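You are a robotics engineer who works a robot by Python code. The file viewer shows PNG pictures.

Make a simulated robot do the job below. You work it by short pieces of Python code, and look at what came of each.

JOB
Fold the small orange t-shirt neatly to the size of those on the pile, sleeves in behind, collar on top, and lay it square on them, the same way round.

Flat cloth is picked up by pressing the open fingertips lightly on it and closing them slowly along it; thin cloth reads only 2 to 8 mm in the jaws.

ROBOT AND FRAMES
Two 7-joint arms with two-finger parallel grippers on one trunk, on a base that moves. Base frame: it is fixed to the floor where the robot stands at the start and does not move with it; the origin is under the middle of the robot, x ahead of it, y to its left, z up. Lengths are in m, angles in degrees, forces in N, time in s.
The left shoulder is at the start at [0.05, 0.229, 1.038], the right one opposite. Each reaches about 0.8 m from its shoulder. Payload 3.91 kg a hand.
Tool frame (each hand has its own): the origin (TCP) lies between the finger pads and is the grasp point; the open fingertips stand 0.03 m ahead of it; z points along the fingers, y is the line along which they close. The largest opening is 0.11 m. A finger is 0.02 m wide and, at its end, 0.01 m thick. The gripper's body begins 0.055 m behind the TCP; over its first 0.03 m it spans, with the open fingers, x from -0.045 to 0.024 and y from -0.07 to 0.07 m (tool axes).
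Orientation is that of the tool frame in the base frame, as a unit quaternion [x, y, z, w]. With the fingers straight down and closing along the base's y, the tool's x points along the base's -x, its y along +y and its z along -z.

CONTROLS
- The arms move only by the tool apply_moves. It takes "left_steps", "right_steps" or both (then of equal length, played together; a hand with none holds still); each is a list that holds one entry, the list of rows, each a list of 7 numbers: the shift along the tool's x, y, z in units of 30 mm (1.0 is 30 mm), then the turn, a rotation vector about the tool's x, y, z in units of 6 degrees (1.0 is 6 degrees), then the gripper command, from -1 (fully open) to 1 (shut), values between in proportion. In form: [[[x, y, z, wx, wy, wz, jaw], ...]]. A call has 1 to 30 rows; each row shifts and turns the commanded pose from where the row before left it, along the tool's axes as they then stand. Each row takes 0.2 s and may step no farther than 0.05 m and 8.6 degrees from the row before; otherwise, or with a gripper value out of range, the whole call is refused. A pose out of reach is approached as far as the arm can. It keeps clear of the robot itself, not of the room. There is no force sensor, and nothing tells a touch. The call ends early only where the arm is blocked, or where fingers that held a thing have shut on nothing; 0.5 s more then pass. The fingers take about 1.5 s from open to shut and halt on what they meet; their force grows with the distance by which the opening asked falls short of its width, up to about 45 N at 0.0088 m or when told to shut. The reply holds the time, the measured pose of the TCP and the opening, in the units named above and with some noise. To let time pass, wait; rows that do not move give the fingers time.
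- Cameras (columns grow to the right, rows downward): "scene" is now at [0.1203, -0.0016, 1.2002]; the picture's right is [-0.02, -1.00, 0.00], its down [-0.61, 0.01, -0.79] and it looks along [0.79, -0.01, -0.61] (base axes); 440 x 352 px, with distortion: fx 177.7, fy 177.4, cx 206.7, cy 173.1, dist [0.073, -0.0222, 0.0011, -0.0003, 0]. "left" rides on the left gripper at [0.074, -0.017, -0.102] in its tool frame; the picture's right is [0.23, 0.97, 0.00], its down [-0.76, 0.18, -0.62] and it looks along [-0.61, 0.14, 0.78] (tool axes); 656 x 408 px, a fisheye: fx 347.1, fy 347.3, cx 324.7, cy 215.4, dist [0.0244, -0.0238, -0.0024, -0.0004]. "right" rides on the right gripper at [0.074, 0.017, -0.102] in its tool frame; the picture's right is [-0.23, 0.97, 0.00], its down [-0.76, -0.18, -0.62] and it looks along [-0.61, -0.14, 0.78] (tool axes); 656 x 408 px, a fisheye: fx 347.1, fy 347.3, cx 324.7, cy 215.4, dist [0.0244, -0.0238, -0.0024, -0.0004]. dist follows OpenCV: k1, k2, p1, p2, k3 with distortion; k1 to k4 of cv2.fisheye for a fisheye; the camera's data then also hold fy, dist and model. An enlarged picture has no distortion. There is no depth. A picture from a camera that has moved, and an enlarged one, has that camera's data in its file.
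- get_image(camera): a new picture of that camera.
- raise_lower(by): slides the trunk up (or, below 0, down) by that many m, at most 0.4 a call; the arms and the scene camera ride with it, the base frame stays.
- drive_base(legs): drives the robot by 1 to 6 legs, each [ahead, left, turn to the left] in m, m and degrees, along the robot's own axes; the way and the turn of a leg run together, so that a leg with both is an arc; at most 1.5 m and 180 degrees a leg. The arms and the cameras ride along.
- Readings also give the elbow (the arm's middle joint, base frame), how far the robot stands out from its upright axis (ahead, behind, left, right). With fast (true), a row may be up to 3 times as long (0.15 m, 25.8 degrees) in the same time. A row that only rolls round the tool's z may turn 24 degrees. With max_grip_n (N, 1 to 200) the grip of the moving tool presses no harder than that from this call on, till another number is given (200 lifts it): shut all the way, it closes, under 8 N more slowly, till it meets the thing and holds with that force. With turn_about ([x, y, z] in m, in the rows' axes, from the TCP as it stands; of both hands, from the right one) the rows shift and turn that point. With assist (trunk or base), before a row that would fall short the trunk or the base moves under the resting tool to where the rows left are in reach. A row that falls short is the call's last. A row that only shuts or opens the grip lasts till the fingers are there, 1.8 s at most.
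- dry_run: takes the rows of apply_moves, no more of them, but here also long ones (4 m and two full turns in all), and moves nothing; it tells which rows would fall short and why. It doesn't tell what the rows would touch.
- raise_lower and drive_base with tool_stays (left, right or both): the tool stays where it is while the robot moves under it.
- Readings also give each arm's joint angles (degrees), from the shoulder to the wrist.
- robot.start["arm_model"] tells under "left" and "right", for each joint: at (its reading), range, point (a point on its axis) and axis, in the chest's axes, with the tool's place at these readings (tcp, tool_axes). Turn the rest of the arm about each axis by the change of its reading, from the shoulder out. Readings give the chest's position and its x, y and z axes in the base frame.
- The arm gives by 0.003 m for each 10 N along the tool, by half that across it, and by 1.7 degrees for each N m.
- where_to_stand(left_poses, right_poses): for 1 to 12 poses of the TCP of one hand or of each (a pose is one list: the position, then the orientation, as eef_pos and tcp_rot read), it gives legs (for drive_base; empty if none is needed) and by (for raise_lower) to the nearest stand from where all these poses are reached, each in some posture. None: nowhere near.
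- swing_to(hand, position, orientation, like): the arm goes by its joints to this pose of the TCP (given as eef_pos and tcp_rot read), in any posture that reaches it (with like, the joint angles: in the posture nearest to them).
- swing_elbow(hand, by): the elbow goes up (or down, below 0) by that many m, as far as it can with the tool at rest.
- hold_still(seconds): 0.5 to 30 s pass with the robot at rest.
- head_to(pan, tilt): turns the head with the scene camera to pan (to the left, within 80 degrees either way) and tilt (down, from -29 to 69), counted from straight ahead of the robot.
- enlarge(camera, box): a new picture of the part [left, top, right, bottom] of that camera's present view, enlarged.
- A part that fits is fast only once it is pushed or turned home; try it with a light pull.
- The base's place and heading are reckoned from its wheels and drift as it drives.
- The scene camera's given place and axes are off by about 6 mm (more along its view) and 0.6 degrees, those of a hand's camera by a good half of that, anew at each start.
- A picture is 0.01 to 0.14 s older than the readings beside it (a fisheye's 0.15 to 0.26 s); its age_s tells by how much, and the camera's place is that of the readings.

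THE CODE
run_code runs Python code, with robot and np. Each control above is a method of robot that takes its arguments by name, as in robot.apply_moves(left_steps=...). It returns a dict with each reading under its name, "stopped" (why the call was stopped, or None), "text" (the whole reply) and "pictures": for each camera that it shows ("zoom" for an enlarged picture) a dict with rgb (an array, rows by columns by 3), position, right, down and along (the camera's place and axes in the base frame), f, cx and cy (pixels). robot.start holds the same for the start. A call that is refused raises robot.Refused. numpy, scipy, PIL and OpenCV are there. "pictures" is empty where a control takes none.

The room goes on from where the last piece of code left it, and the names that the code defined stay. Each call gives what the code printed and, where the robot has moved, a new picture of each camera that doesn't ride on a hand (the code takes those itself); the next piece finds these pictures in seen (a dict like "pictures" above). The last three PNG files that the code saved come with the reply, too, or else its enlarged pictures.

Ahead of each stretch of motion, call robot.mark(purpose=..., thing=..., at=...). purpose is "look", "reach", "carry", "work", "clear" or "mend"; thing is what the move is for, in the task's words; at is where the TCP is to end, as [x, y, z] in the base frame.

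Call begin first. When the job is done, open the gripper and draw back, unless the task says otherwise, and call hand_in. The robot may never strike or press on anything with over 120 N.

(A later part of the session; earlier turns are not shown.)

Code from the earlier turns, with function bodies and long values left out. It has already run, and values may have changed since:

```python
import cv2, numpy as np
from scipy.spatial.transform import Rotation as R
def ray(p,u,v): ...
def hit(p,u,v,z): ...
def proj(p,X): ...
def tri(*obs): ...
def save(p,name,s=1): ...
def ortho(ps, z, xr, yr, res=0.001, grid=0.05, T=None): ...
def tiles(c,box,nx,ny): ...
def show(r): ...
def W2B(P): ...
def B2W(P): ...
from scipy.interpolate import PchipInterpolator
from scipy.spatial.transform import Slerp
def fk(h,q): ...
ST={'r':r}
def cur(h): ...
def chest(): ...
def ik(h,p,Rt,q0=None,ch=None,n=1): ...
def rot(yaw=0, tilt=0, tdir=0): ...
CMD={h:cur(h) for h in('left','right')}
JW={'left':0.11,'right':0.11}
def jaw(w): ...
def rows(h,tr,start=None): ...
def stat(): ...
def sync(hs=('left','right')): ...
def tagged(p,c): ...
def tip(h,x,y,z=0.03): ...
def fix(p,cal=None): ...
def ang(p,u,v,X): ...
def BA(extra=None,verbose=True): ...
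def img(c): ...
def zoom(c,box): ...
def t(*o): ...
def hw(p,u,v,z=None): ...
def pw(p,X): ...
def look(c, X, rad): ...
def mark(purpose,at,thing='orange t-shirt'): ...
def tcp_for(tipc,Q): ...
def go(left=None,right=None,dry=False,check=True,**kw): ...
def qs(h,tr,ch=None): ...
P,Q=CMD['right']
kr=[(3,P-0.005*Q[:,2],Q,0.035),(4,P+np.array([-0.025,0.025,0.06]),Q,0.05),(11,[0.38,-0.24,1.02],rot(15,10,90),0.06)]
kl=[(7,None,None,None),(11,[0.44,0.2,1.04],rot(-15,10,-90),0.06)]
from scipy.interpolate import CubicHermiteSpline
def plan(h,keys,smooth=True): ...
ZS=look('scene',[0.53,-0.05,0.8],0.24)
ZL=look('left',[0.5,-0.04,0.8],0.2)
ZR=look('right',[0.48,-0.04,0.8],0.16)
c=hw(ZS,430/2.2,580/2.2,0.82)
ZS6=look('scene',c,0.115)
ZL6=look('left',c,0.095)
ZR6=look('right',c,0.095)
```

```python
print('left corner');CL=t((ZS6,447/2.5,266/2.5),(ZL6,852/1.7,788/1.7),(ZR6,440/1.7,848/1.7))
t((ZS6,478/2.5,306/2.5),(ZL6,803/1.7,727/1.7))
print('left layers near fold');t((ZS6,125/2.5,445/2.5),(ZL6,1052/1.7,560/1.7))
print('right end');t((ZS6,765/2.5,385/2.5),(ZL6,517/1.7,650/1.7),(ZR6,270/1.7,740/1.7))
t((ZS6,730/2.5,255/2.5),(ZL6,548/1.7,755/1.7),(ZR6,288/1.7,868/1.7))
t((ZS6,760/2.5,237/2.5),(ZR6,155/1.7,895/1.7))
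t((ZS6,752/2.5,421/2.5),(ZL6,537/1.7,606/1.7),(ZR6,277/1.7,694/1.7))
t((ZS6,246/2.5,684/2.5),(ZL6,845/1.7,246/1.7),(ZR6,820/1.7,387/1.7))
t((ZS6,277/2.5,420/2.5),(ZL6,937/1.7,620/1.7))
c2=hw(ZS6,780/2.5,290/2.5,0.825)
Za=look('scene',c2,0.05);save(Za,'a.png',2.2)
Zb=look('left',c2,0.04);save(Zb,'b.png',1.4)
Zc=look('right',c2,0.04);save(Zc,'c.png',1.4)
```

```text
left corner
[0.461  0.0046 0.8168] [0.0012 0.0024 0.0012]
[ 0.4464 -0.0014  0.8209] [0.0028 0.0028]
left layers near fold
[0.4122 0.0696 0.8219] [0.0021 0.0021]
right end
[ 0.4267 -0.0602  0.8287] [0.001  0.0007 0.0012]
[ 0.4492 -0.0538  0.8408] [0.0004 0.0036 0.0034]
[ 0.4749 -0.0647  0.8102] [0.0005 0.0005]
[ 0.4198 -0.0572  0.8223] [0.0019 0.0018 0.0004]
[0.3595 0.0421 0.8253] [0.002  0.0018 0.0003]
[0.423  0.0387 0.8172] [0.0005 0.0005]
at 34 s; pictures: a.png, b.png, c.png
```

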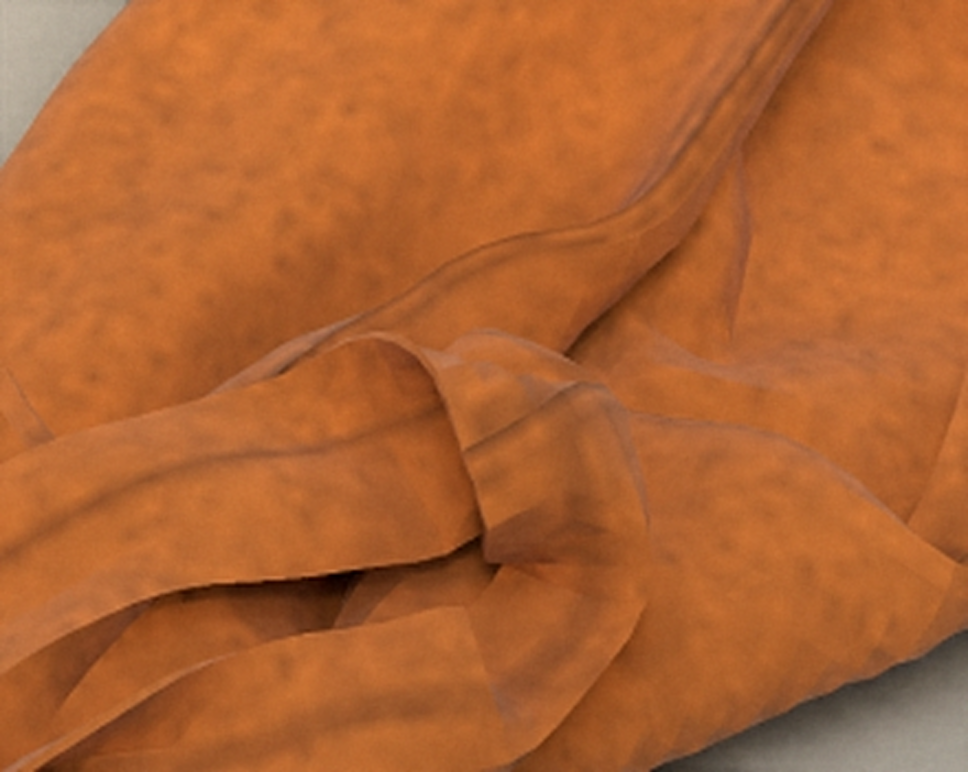

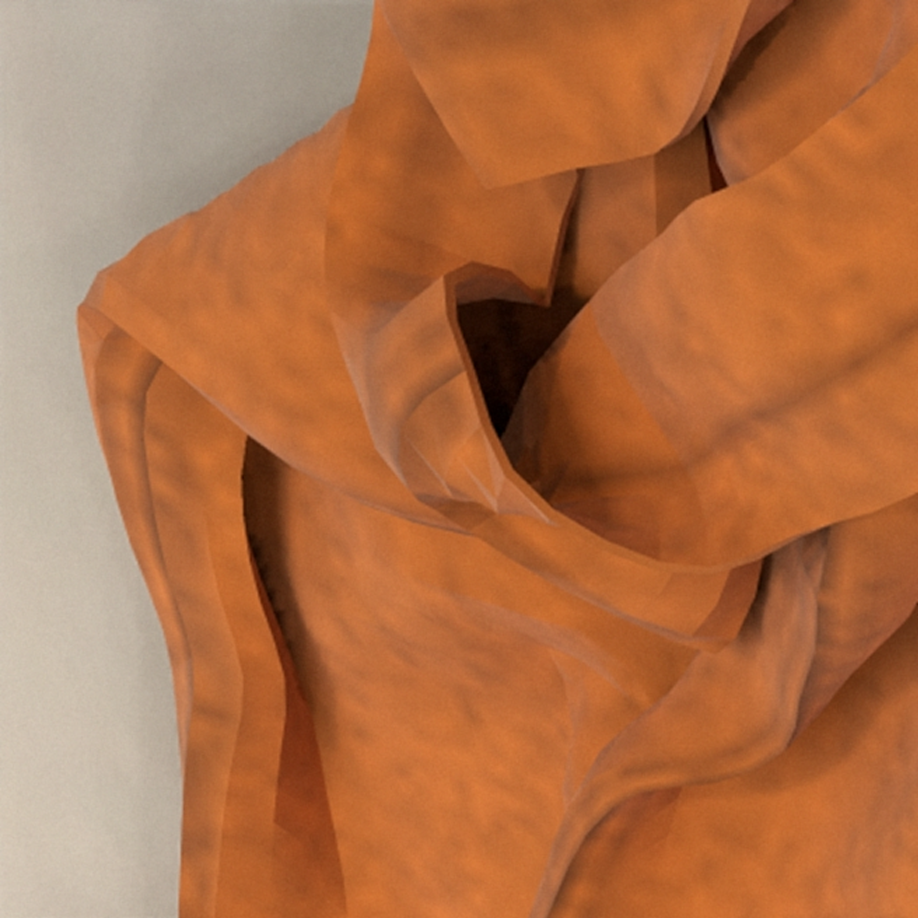

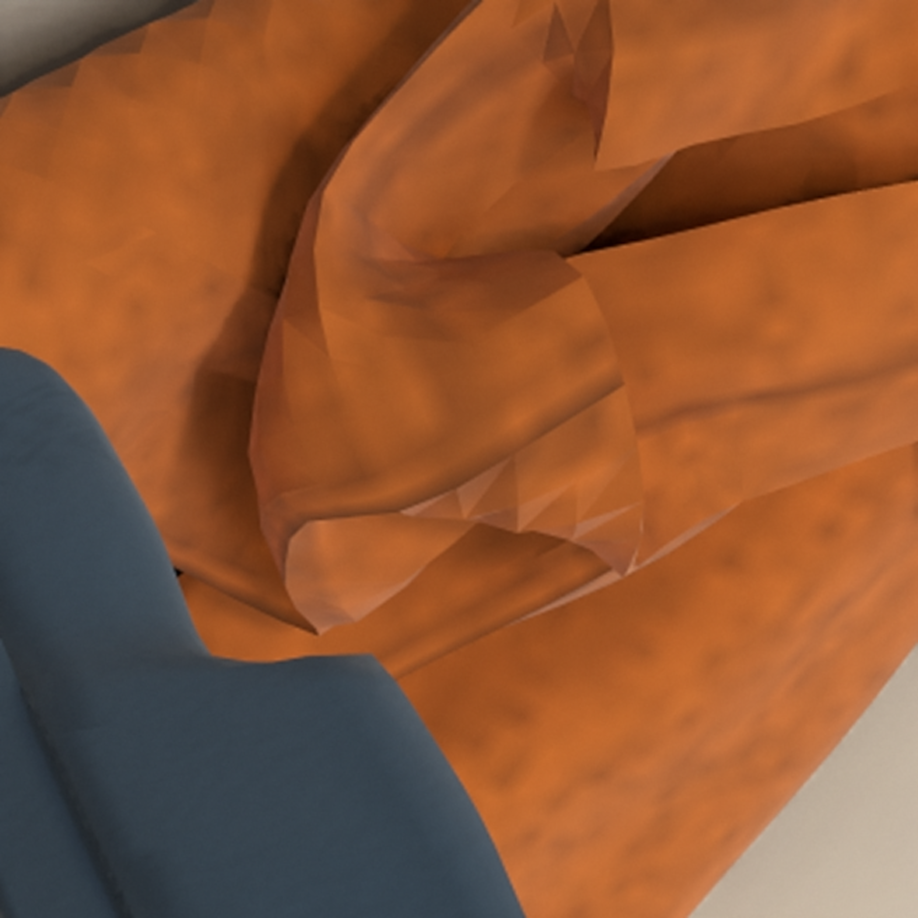

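```python
save(img('left'),'a.png',1.5);save(img('right'),'b.png',1.5);save(zoom('scene',[330,150,440,352]),'c.png',2)
```

```text
at 34 s; pictures: a.png, b.png, c.png
```

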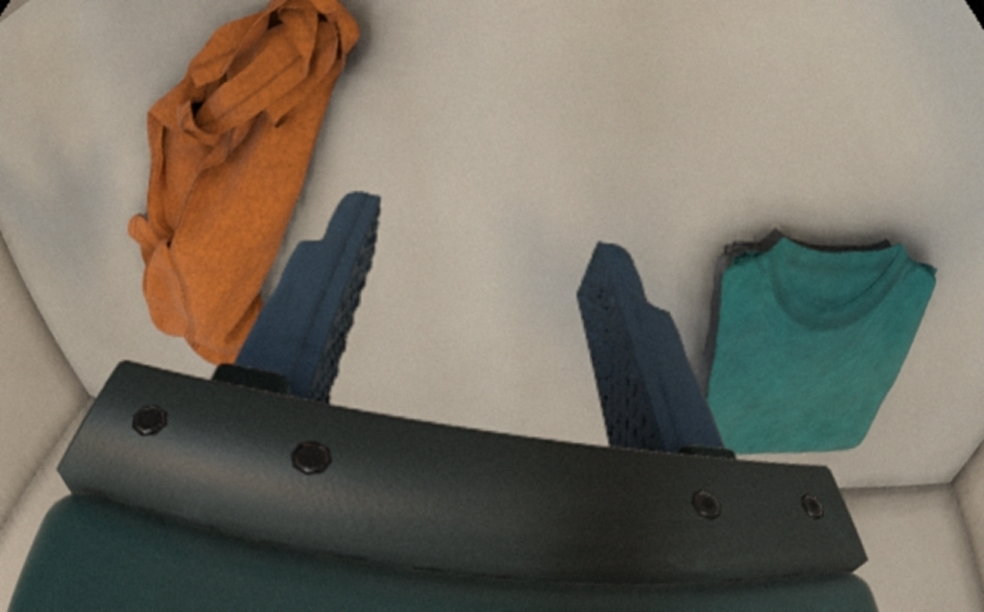

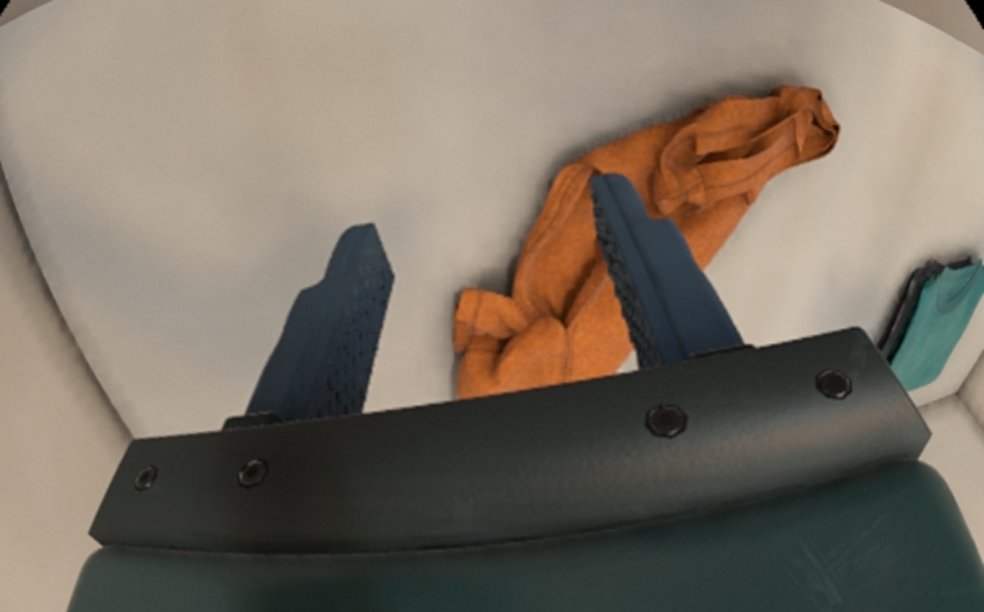

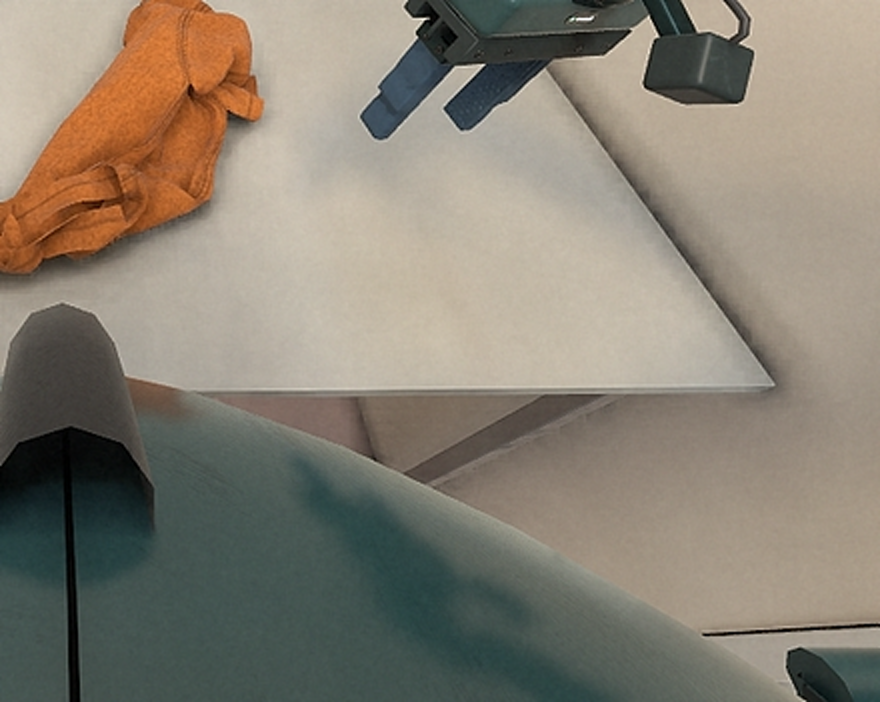

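```python
Qg=rot(-85,12,90);tc=np.array([0.446,-0.066,0.821]);G=tcp_for(tc,Qg)
mark('reach',G)
r=robot.drive_base(legs=[[0.0,0.08,0.8]]);ST['r']=r;sync();stat()
k=[(13,G-0.045*Qg[:,2],Qg,0.042)]
r=go(right=k)
R7=img('right');ZR7=look('right',tc,0.07);save(ZR7,'a.png',1.5)
ZL7=look('left',tc,0.09);save(ZL7,'b.png',1.5)
ZS7=look('scene',tc,0.1);save(ZS7,'c.png',2)
```

```text
left [0.4362 0.2907 1.0395] err [0. 0. 0.] 0.0 w 0.06 q [120.3, 49.4, -119.7, 107.1, -66.2, 71.5, -145.7]
right [ 0.3826 -0.1504  1.0214] err [0. 0. 0.] 0.0 w 0.0592 q [81.3, 65.7, -73.7, 121.4, -83.3, 90.5, -138.9]
t 35.1 chest [-0.0014  0.0827  1.1776] stopped None out [0.49, 0.3, 0.52, 0.57]
left [0.4363 0.2894 1.0398] err [ 0.0001 -0.0013  0.0003] 0.1 w 0.06 q [120.2, 49.3, -119.7, 107.1, -66.2, 71.4, -145.6]
right [ 0.4459 -0.0818  0.8942] err [-0.0001 -0.0002 -0.0002] 0.2 w 0.0438 q [68.8, 47.8, -80.7, 104.1, -98.4, 77.1, -39.5]
t 38.4 chest [-0.0014  0.0813  1.1784] stopped None out [0.5, 0.3, 0.52, 0.51]
at 38 s; pictures: scene, a.png, b.png, c.png
```

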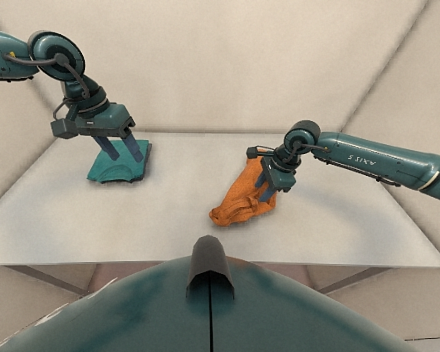

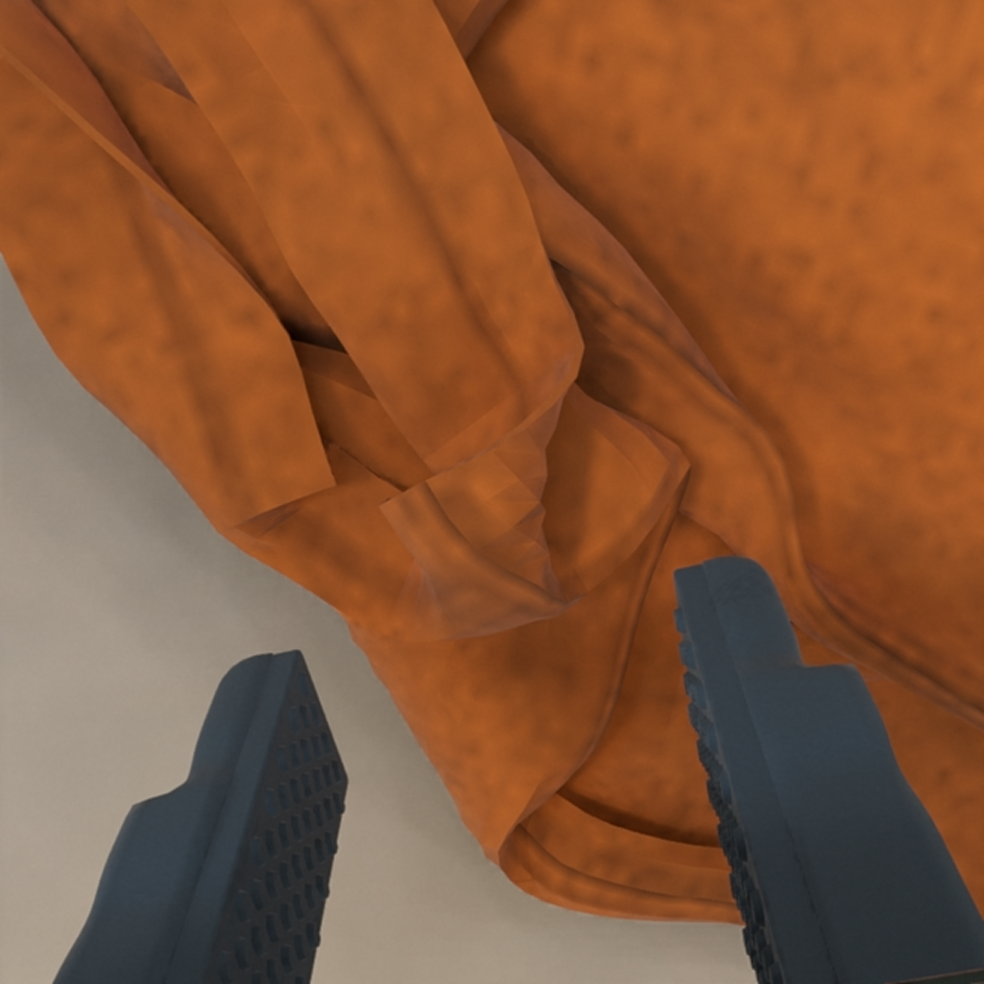

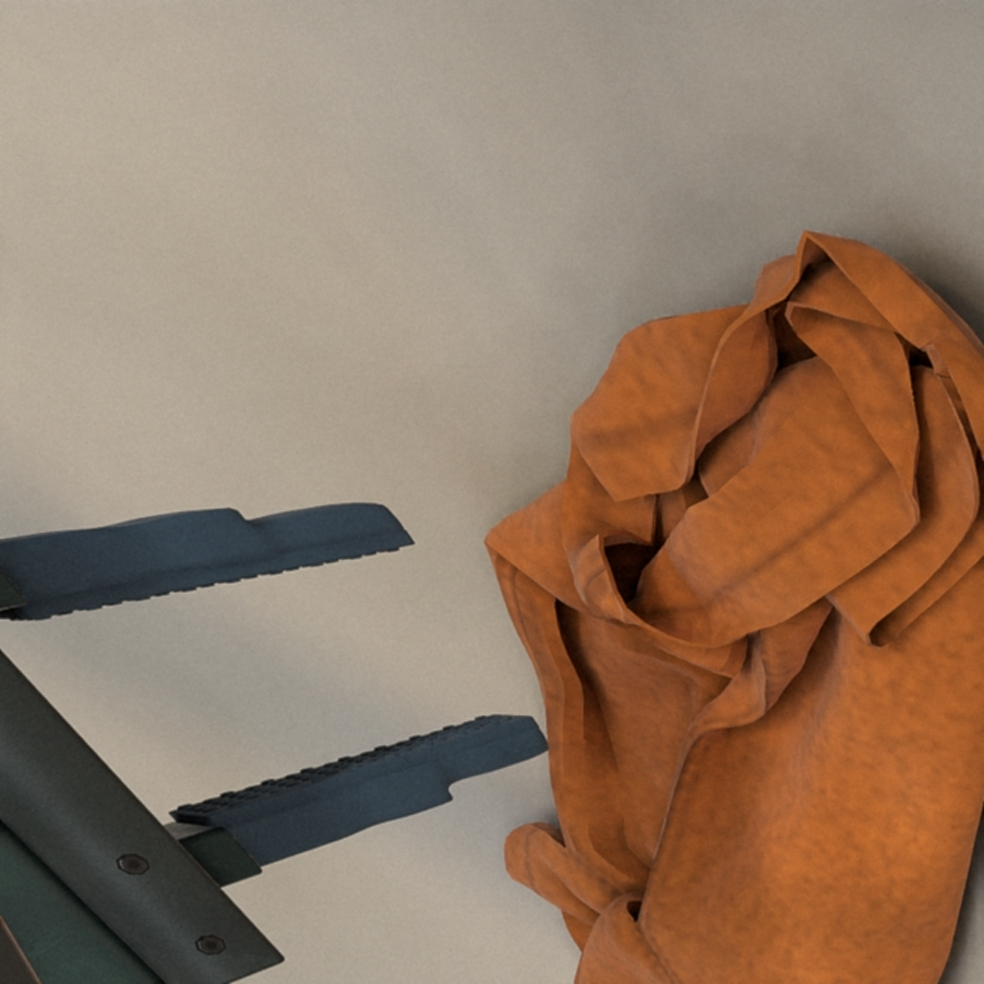

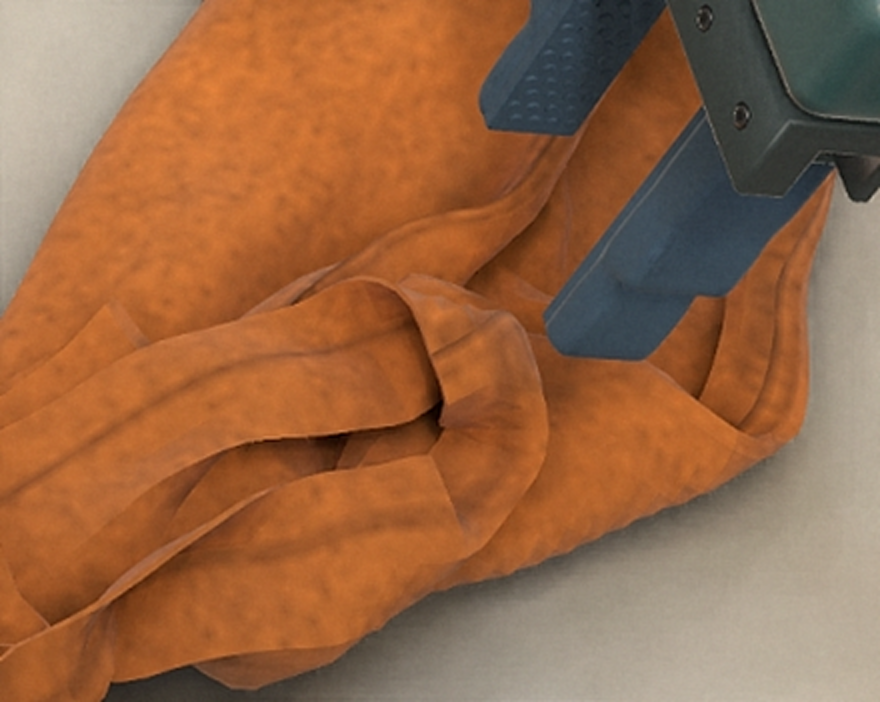

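```python
a1=t((ZS7,441/2,422/2),(ZL7,601/1.5,537/1.5),(ZR7,382/1.5,505/1.5))
a2=t((ZS7,432/2,354/2),(ZR7,428/1.5,485/1.5))
a3=t((ZS7,507/2,313/2),(ZR7,563/1.5,605/1.5))
a4=t((ZS7,108/2,304/2),(ZL7,873/1.5,644/1.5))
a5=t((ZS7,433/2,455/2),(ZL7,617/1.5,500/1.5),(ZR7,334/1.5,486/1.5))
```

```text
[ 0.4285 -0.0591  0.8266] [0.0015 0.0014 0.0023]
[ 0.438  -0.0561  0.8353] [0.0016 0.0016]
[ 0.4551 -0.0771  0.8257] [0.0012 0.0012]
[0.46   0.0065 0.8169] [0.0008 0.0008]
[ 0.4212 -0.0563  0.8209] [0.0023 0.0018 0.0021]
at 38 s; pictures: none, as the robot has not moved
```

```python
tc=np.array([0.445,-0.063,0.819]);G=tcp_for(tc,Qg)
r=go(right=[(4,G,Qg,0.043),(5,None,None,0.0),(1,None,None,0.0)])
Za=look('right',tc,0.06);save(Za,'a.png',1.3)
```

```text
left [0.4363 0.2894 1.0398] err [ 0.0001 -0.0013  0.0003] 0.1 w 0.06 q [120.2, 49.3, -119.7, 107.1, -66.2, 71.4, -145.6]
right [ 0.4452 -0.0691  0.8487] err [0.0002 0.0001 0.0004] 0.2 w 0.0023 q [64.6, 44.7, -83.0, 100.6, -102.8, 72.5, -39.5]
t 41.6 chest [-0.0014  0.0813  1.1784] stopped None out [0.5, 0.3, 0.52, 0.5]
at 42 s; pictures: scene, a.png
```

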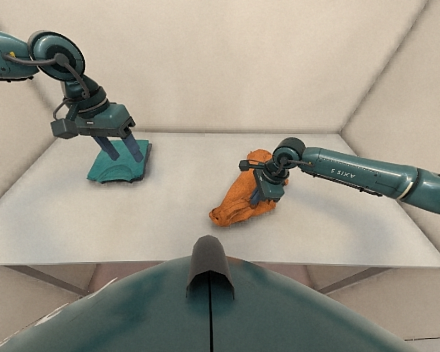

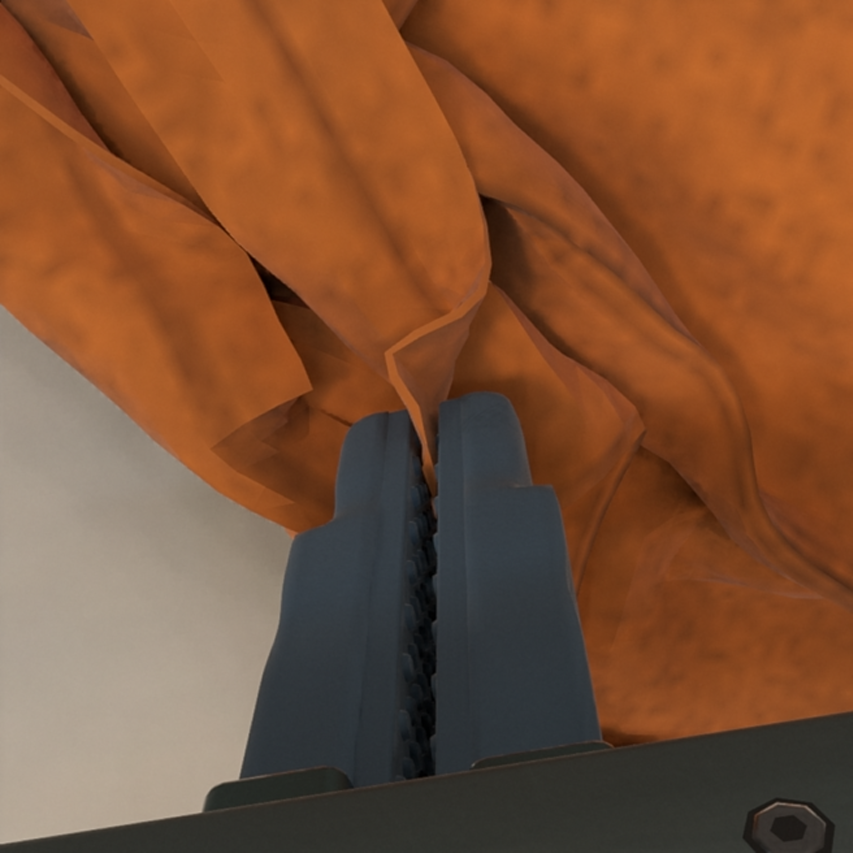

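```python
mark('work',[0.37,-0.17,0.90])
kr=[(4,[0.432,-0.09,0.89],rot(-75,18,90),0),(7,[0.37,-0.17,0.90],rot(-45,35,90),0)]
kl=[(11,[0.41,0.13,0.96],rot(10,15,-70),0.05)]
r=go(left=kl,right=kr)
c=[0.43,-0.02,0.82]
ZS8=look('scene',c,0.16);save(ZS8,'a.png',2.3)
ZL8=look('left',c,0.11);save(ZL8,'b.png',1.6)
ZR8=look('right',c,0.11);save(ZR8,'c.png',1.6)
```

```text
left [0.4097 0.1293 0.9595] err [-0.0003 -0.0007 -0.0005] 0.4 w 0.051 q [112.8, 25.0, -122.7, 111.7, -79.5, 47.6, -92.3]
right [ 0.3701 -0.1711  0.9001] err [ 0.0001 -0.0011  0.0001] 0.3 w 0.0023 q [54.3, 77.6, -73.6, 114.1, -71.9, 57.2, -110.3]
t 44.3 chest [-0.0015  0.0816  1.1767] stopped None out [0.45, 0.3, 0.41, 0.59]
at 45 s; pictures: scene, a.png, b.png, c.png
```

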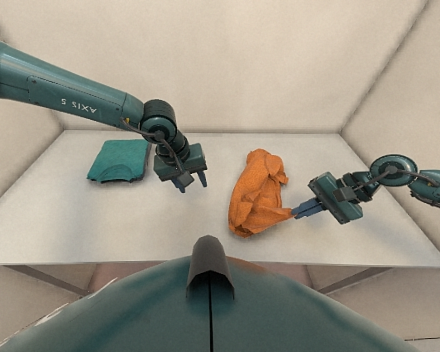

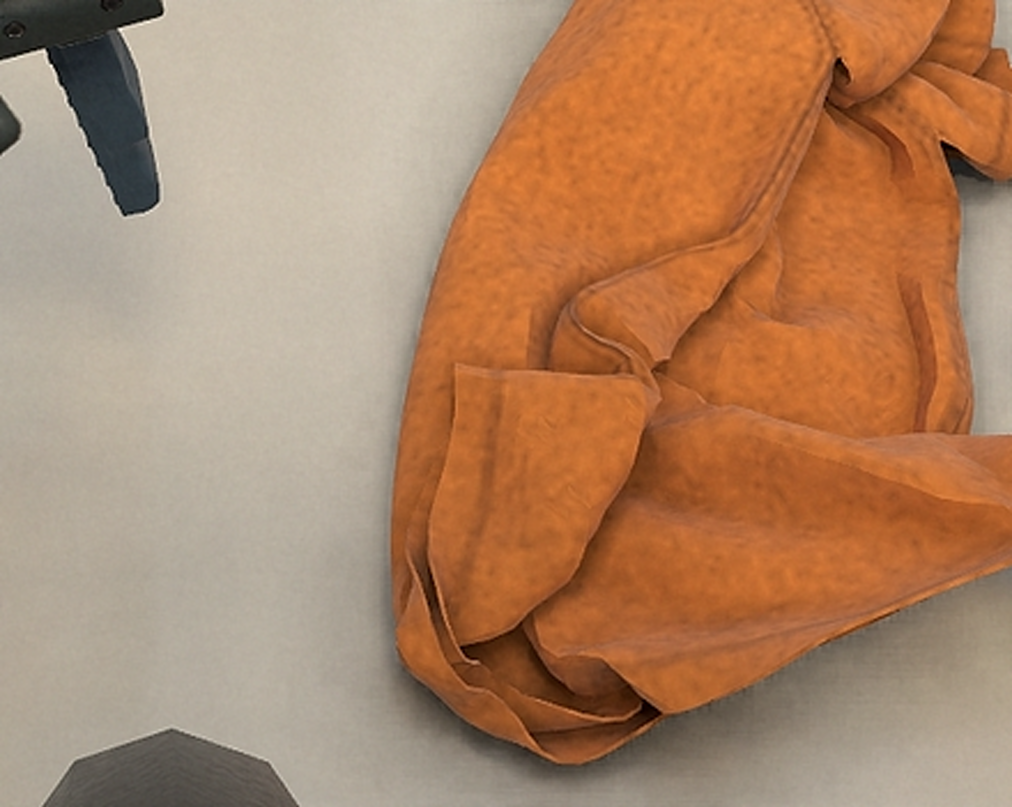

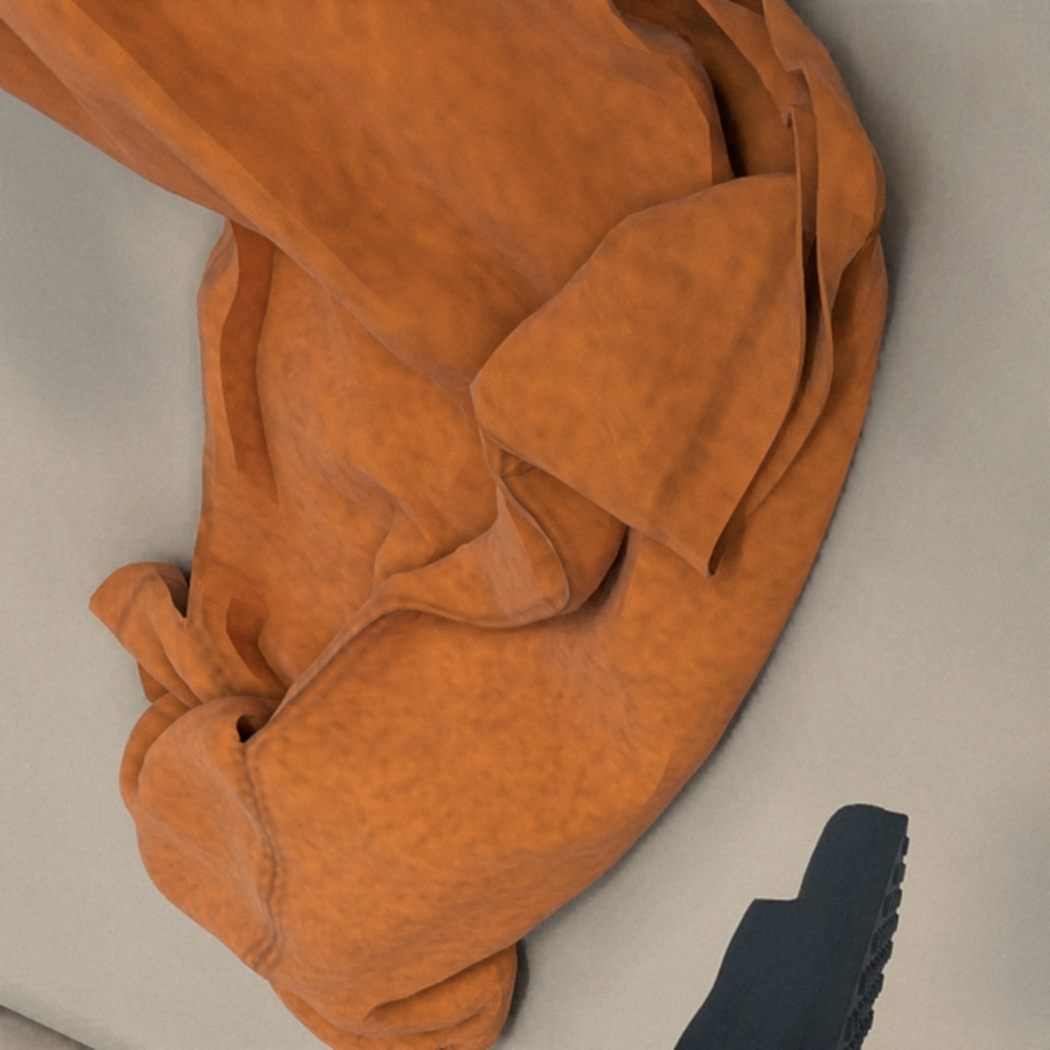

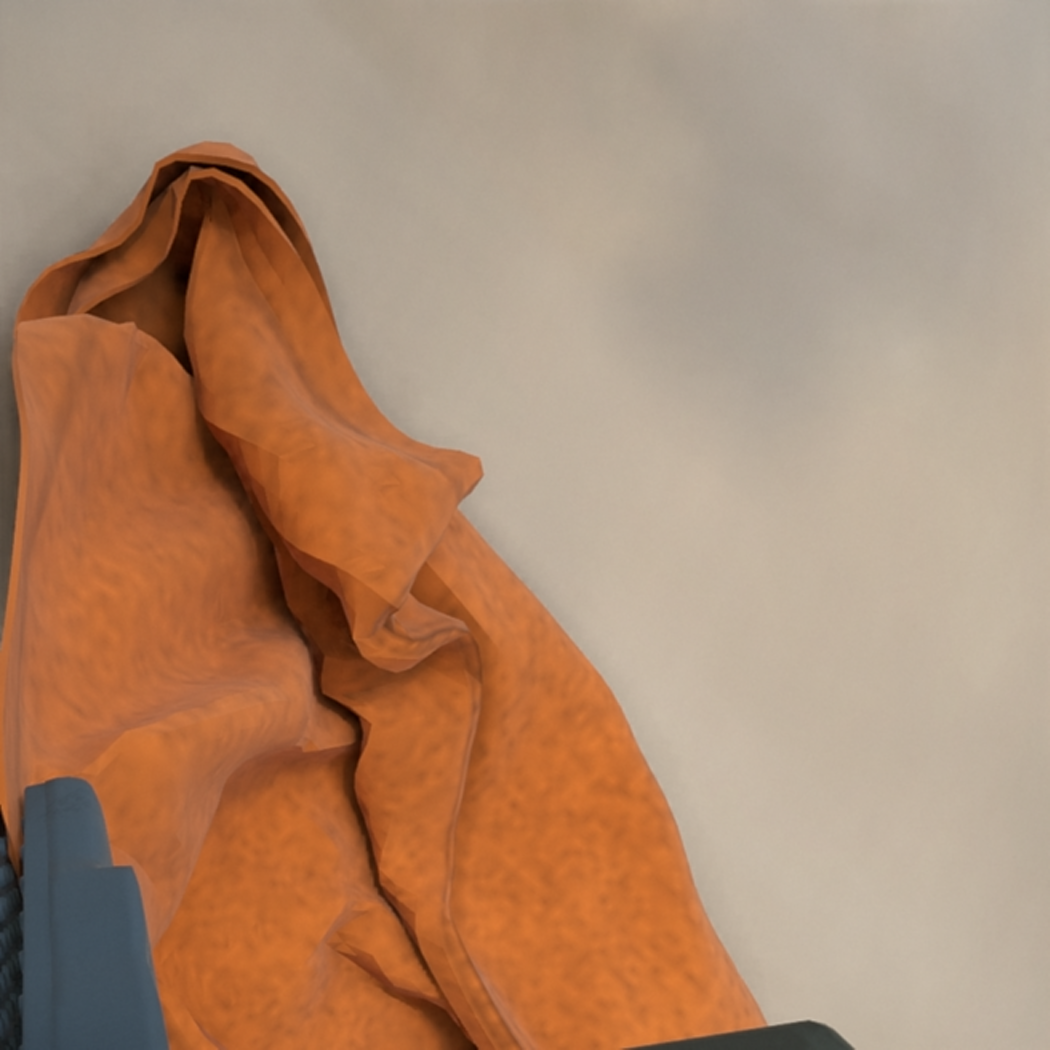

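```python
c1=t((ZS8,455/2.3,365/2.3),(ZL8,712/1.6,574/1.6),(ZR8,481/1.6,465/1.6))
c2=t((ZS8,640/2.3,378/2.3),(ZL8,482/1.6,433/1.6),(ZR8,405/1.6,600/1.6))
c3=t((ZS8,429/2.3,520/2.3),(ZL8,803/1.6,350/1.6))
c4=t((ZS8,540/2.3,370/2.3),(ZL8,622/1.6,520/1.6))
```

```text
[ 0.4475 -0.0039  0.8171] [0.0012 0.0025 0.0014]
[ 0.4347 -0.0551  0.8337] [0.0011 0.0022 0.002 ]
[0.3897 0.0104 0.8215] [0.0036 0.0036]
[ 0.4459 -0.0299  0.8162] [0.0021 0.0021]
at 45 s; pictures: none, as the robot has not moved
```

```python
QL=rot(-5,58,-95);tc=np.array([0.431,-0.021,0.823]);GL=tcp_for(tc,QL)
pre=GL+np.array([0.003,0.04,0.008])
mark('reach',GL)
r=go(left=[(10,pre,QL,0.03)])
ZL9=look('left',tc,0.06);save(ZL9,'a.png',1.5)
ZS9=look('scene',tc+[0,0.02,0],0.08);save(ZS9,'b.png',2.2)
ZR9=look('right',tc,0.07);save(ZR9,'c.png',1.5)
```

```text
left [0.4366 0.0437 0.8473] err [ 0.0003 -0.0007  0.0004] 0.2 w 0.029 q [62.1, 27.8, -92.3, 84.6, -56.2, 35.2, -162.8]
right [ 0.3703 -0.1709  0.9001] err [ 0.0003 -0.0009  0.0001] 0.3 w 0.0023 q [54.4, 77.6, -73.6, 114.1, -72.0, 57.2, -110.1]
t 47.9 chest [-0.0014  0.0814  1.1767] stopped None out [0.5, 0.3, 0.42, 0.59]
at 48 s; pictures: scene, a.png, b.png, c.png
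```

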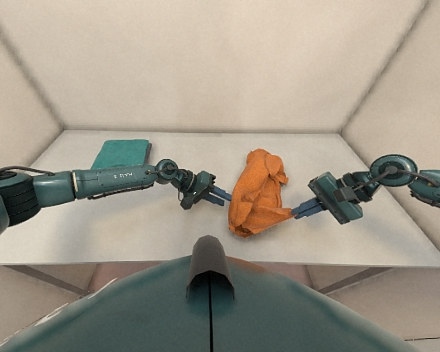

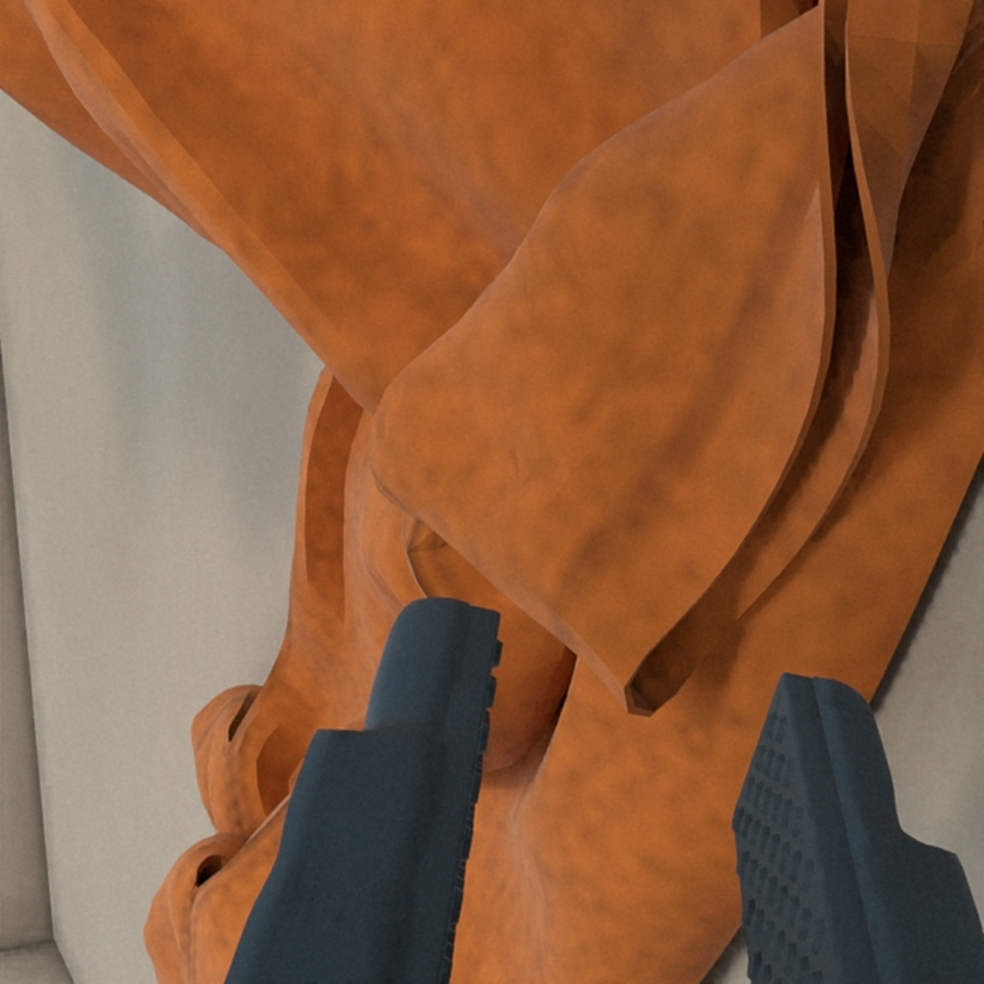

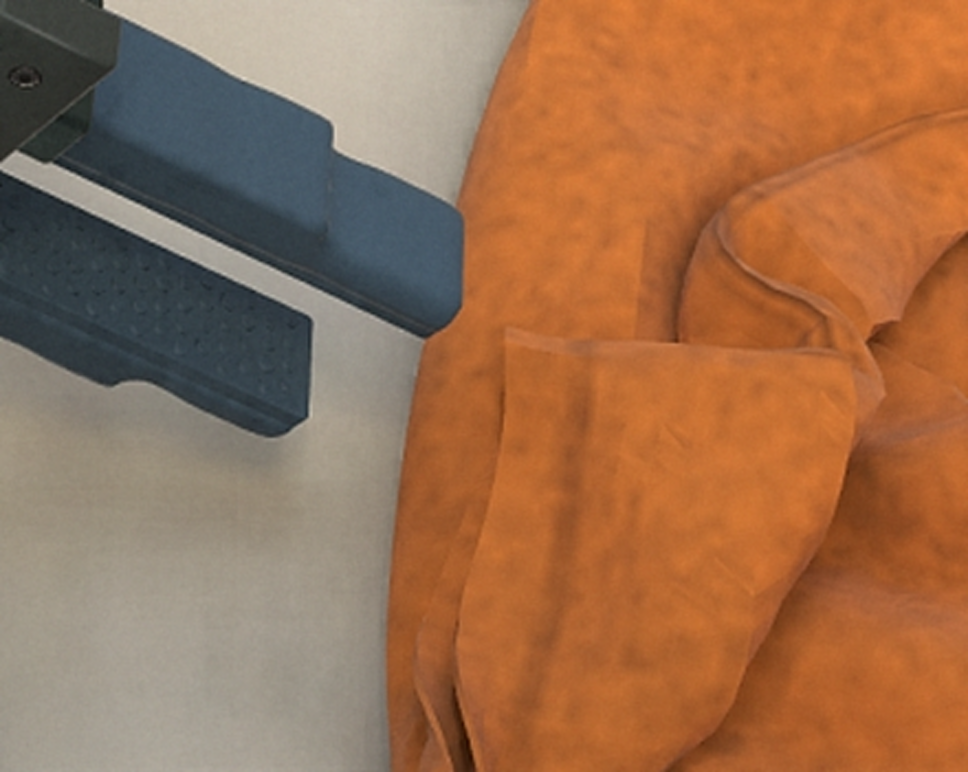

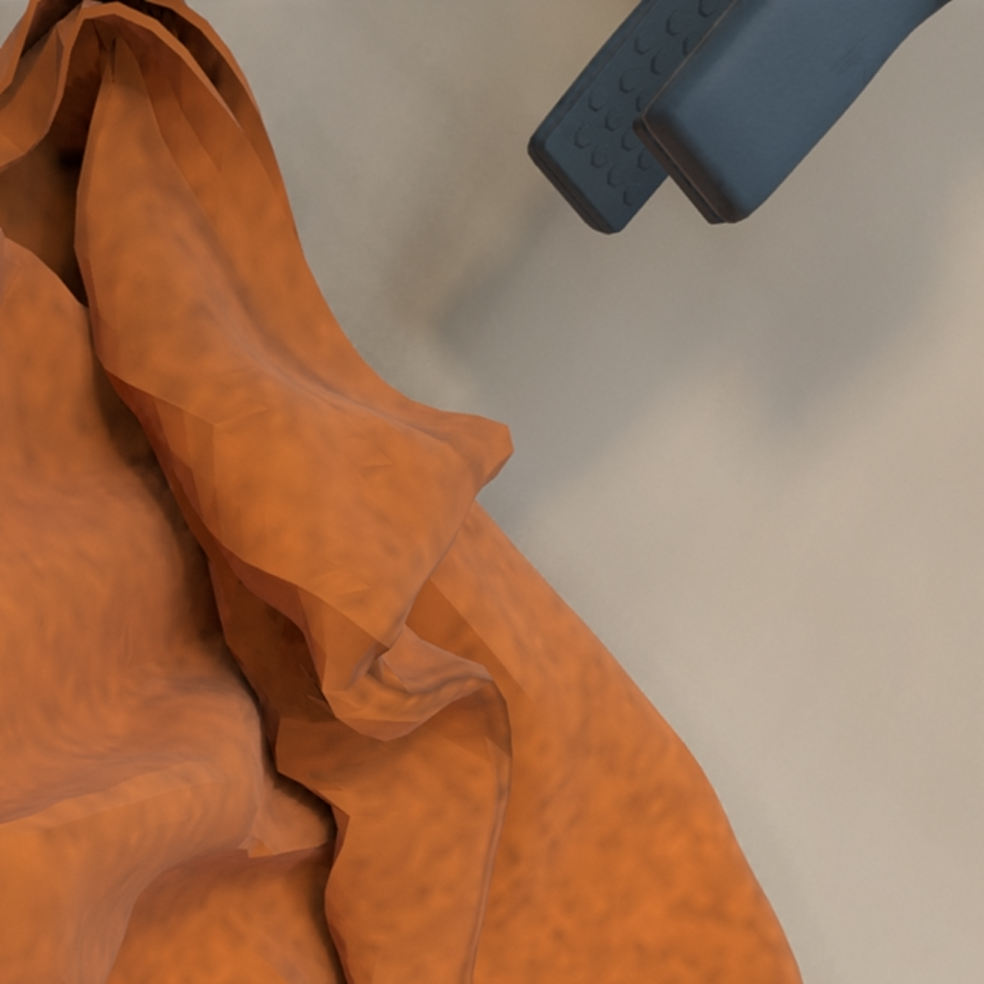

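```python
t((ZS9,506/2.2,342/2.2),(ZL9,626/1.5,690/1.5),(ZR9,508/1.5,427/1.5))
t((ZS9,506/2.2,328/2.2),(ZL9,632/1.5,712/1.5),(ZR9,513/1.5,452/1.5))
t((ZL9,738/1.5,618/1.5),(ZL8,745/1.6,519/1.6))
t((ZL9,648/1.5,714/1.5),(ZL8,715/1.6,573/1.6))
t((ZL9,578/1.5,655/1.5),(ZL8,628/1.6,528/1.6))
P,Q=cur('left')
im=ZL9['rgb'].copy()
for dy in(-.0145,.0145):
  for dx in(-.01,.01):
    X=GL+Q@np.array([dx,dy,.03]);print(X);u=pw(ZL9,X);cv2.circle(im,tuple(int(a) for a in u),3,(0,255,0),-1)
    u=pw(ZL9,P+Q@np.array([dx,dy,.03]));cv2.circle(im,tuple(int(a) for a in u),3,(255,0,0),-1)
save(im,'a.png',1.5)
```

```text
[ 0.4456 -0.0039  0.8167] [0.0013 0.0034 0.0025]
[ 0.4497 -0.0047  0.8144] [0.0013 0.0037 0.0026]
[ 0.4363 -0.0071  0.795 ] [0.0007 0.0007]
[ 0.4488 -0.0066  0.8076] [0. 0.]
[ 0.4536 -0.0367  0.7998] [0.0009 0.0009]
[ 0.4402 -0.0295  0.8352]
[ 0.4203 -0.0277  0.8353]
[ 0.4415 -0.0142  0.8106]
[ 0.4216 -0.0124  0.8107]
at 48 s; pictures: a.png
```

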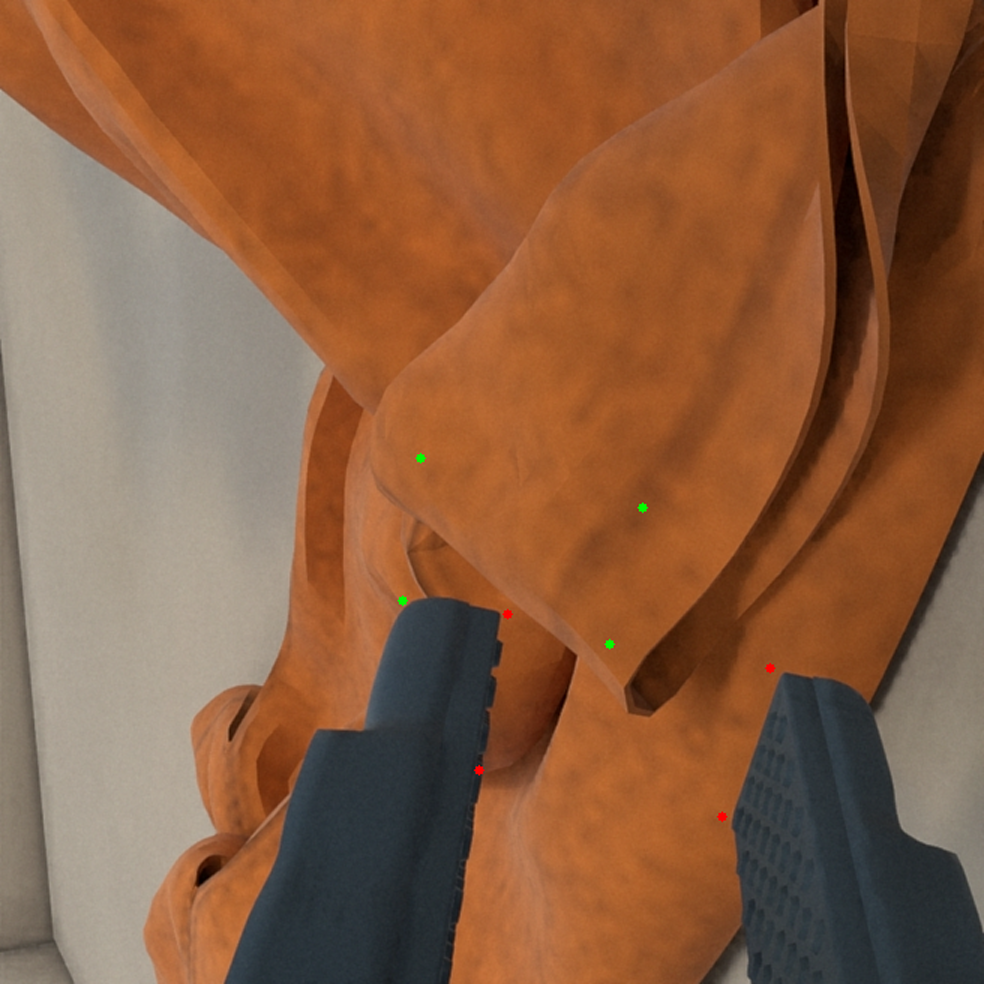

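```python
tc=np.array([0.438,-0.026,0.819]);GL=tcp_for(tc,QL)
r=go(left=[(3,GL+[0.002,0.022,0.001],QL,0.03),(3,GL,QL,0.03),(4,GL+[0,0,0.004],QL,0.0),(1,None,None,0.0)])
Za=look('left',tc,0.06);save(Za,'a.png',1.3)
Zb=look('scene',tc+[0,0.0,0],0.08);save(Zb,'b.png',2)
```

```text
left [ 0.4401 -0.0017  0.8378] err [-0.0001 -0.0011 -0.0011] 0.3 w 0.002 q [62.2, 19.8, -93.9, 78.5, -56.7, 32.9, -161.5]
right [ 0.3703 -0.1709  0.9001] err [ 0.0003 -0.0009  0.0001] 0.3 w 0.0023 q [54.3, 77.5, -73.7, 114.0, -72.0, 57.1, -110.2]
t 55.8 chest [-0.0013  0.0815  1.178 ] stopped None out [0.51, 0.3, 0.38, 0.59]
at 56 s; pictures: scene, a.png, b.png
```

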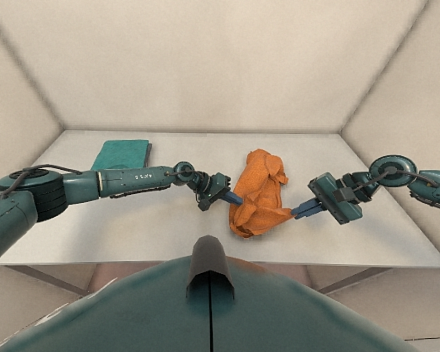

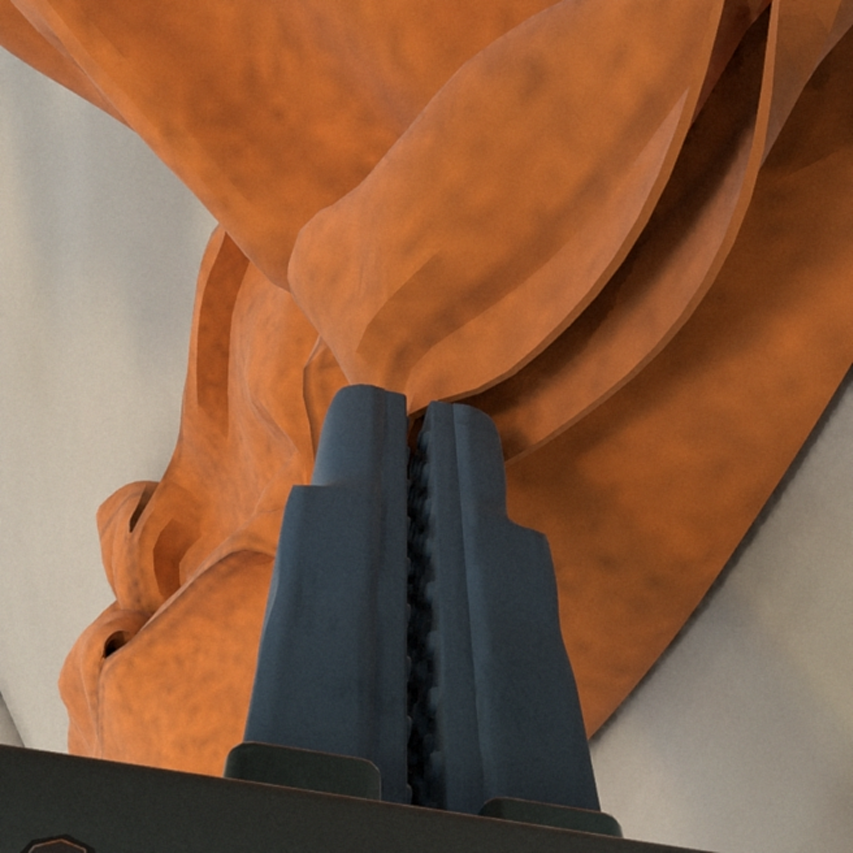

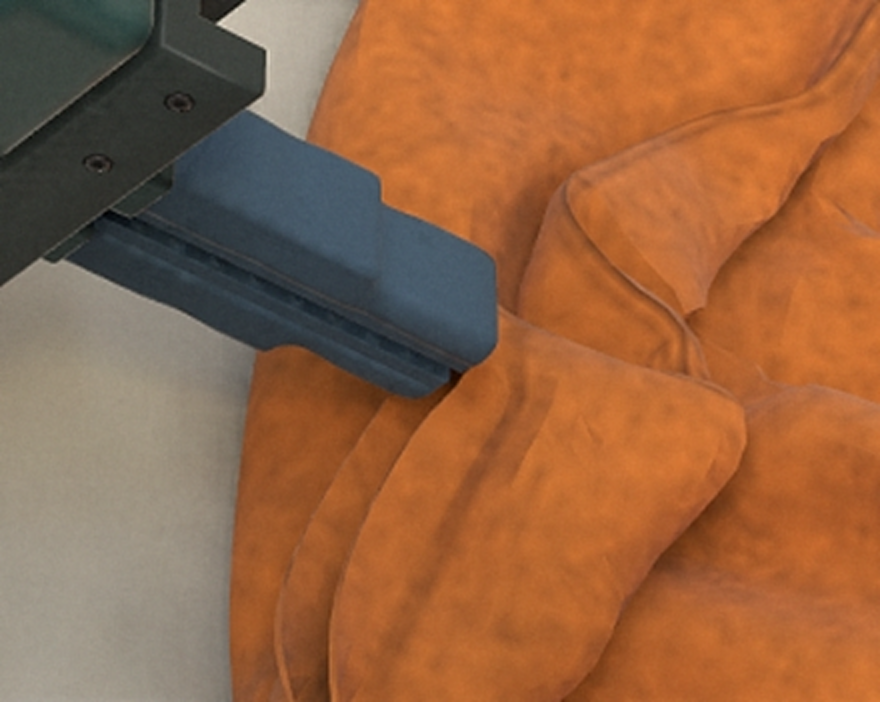

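```python
def K(n,tip,Q,w=None):return (n,tcp_for(tip,Q),Q,w)
def tipof(h):
    P,Q=cur(h);return P+0.03*Q[:,2]
print(tipof('left'),tipof('right'))
kl=[K(7,[0.43,0.06,0.92],rot(35,45,-55),0),K(8,[0.47,0.16,1.10],rot(75,45,-15),0),K(8,[0.52,0.195,1.29],rot(90,50,0),0)]
kr=[K(7,[0.41,-0.14,0.93],rot(-55,40,90),0),K(8,[0.47,-0.08,1.10],rot(-80,50,80),0),K(8,[0.52,-0.055,1.29],rot(-100,60,70),0)]
mark('work',[0.5,0.195,1.31])
r=go(left=kl,right=kr)
r=robot.head_to(pan=0,tilt=32);ST['r']=r
Za=look('scene',[0.52,0.07,1.08],0.33);save(Za,'a.png',2.3)
save(img('left'),'b.png',1.3);save(img('right'),'c.png',1.3)
```

```text
[ 0.4378 -0.027   0.8218] [ 0.3703 -0.1536  0.8756]
left [0.4969 0.1928 1.3094] err [-0.0002 -0.0022  0.0001] 0.3 w 0.002 q [113.8, 30.3, -69.8, 102.0, -110.5, 99.5, -25.0]
right [ 0.5113 -0.0818  1.3052] err [ 0.0001 -0.0024  0.0002] 0.4 w 0.0023 q [98.6, 51.6, -60.2, 87.7, -58.0, 72.0, -35.1]
t 61.3 chest [-0.0012  0.0815  1.1778] stopped None out [0.54, 0.3, 0.44, 0.53]
at 65 s; pictures: scene, a.png, b.png, c.png
```

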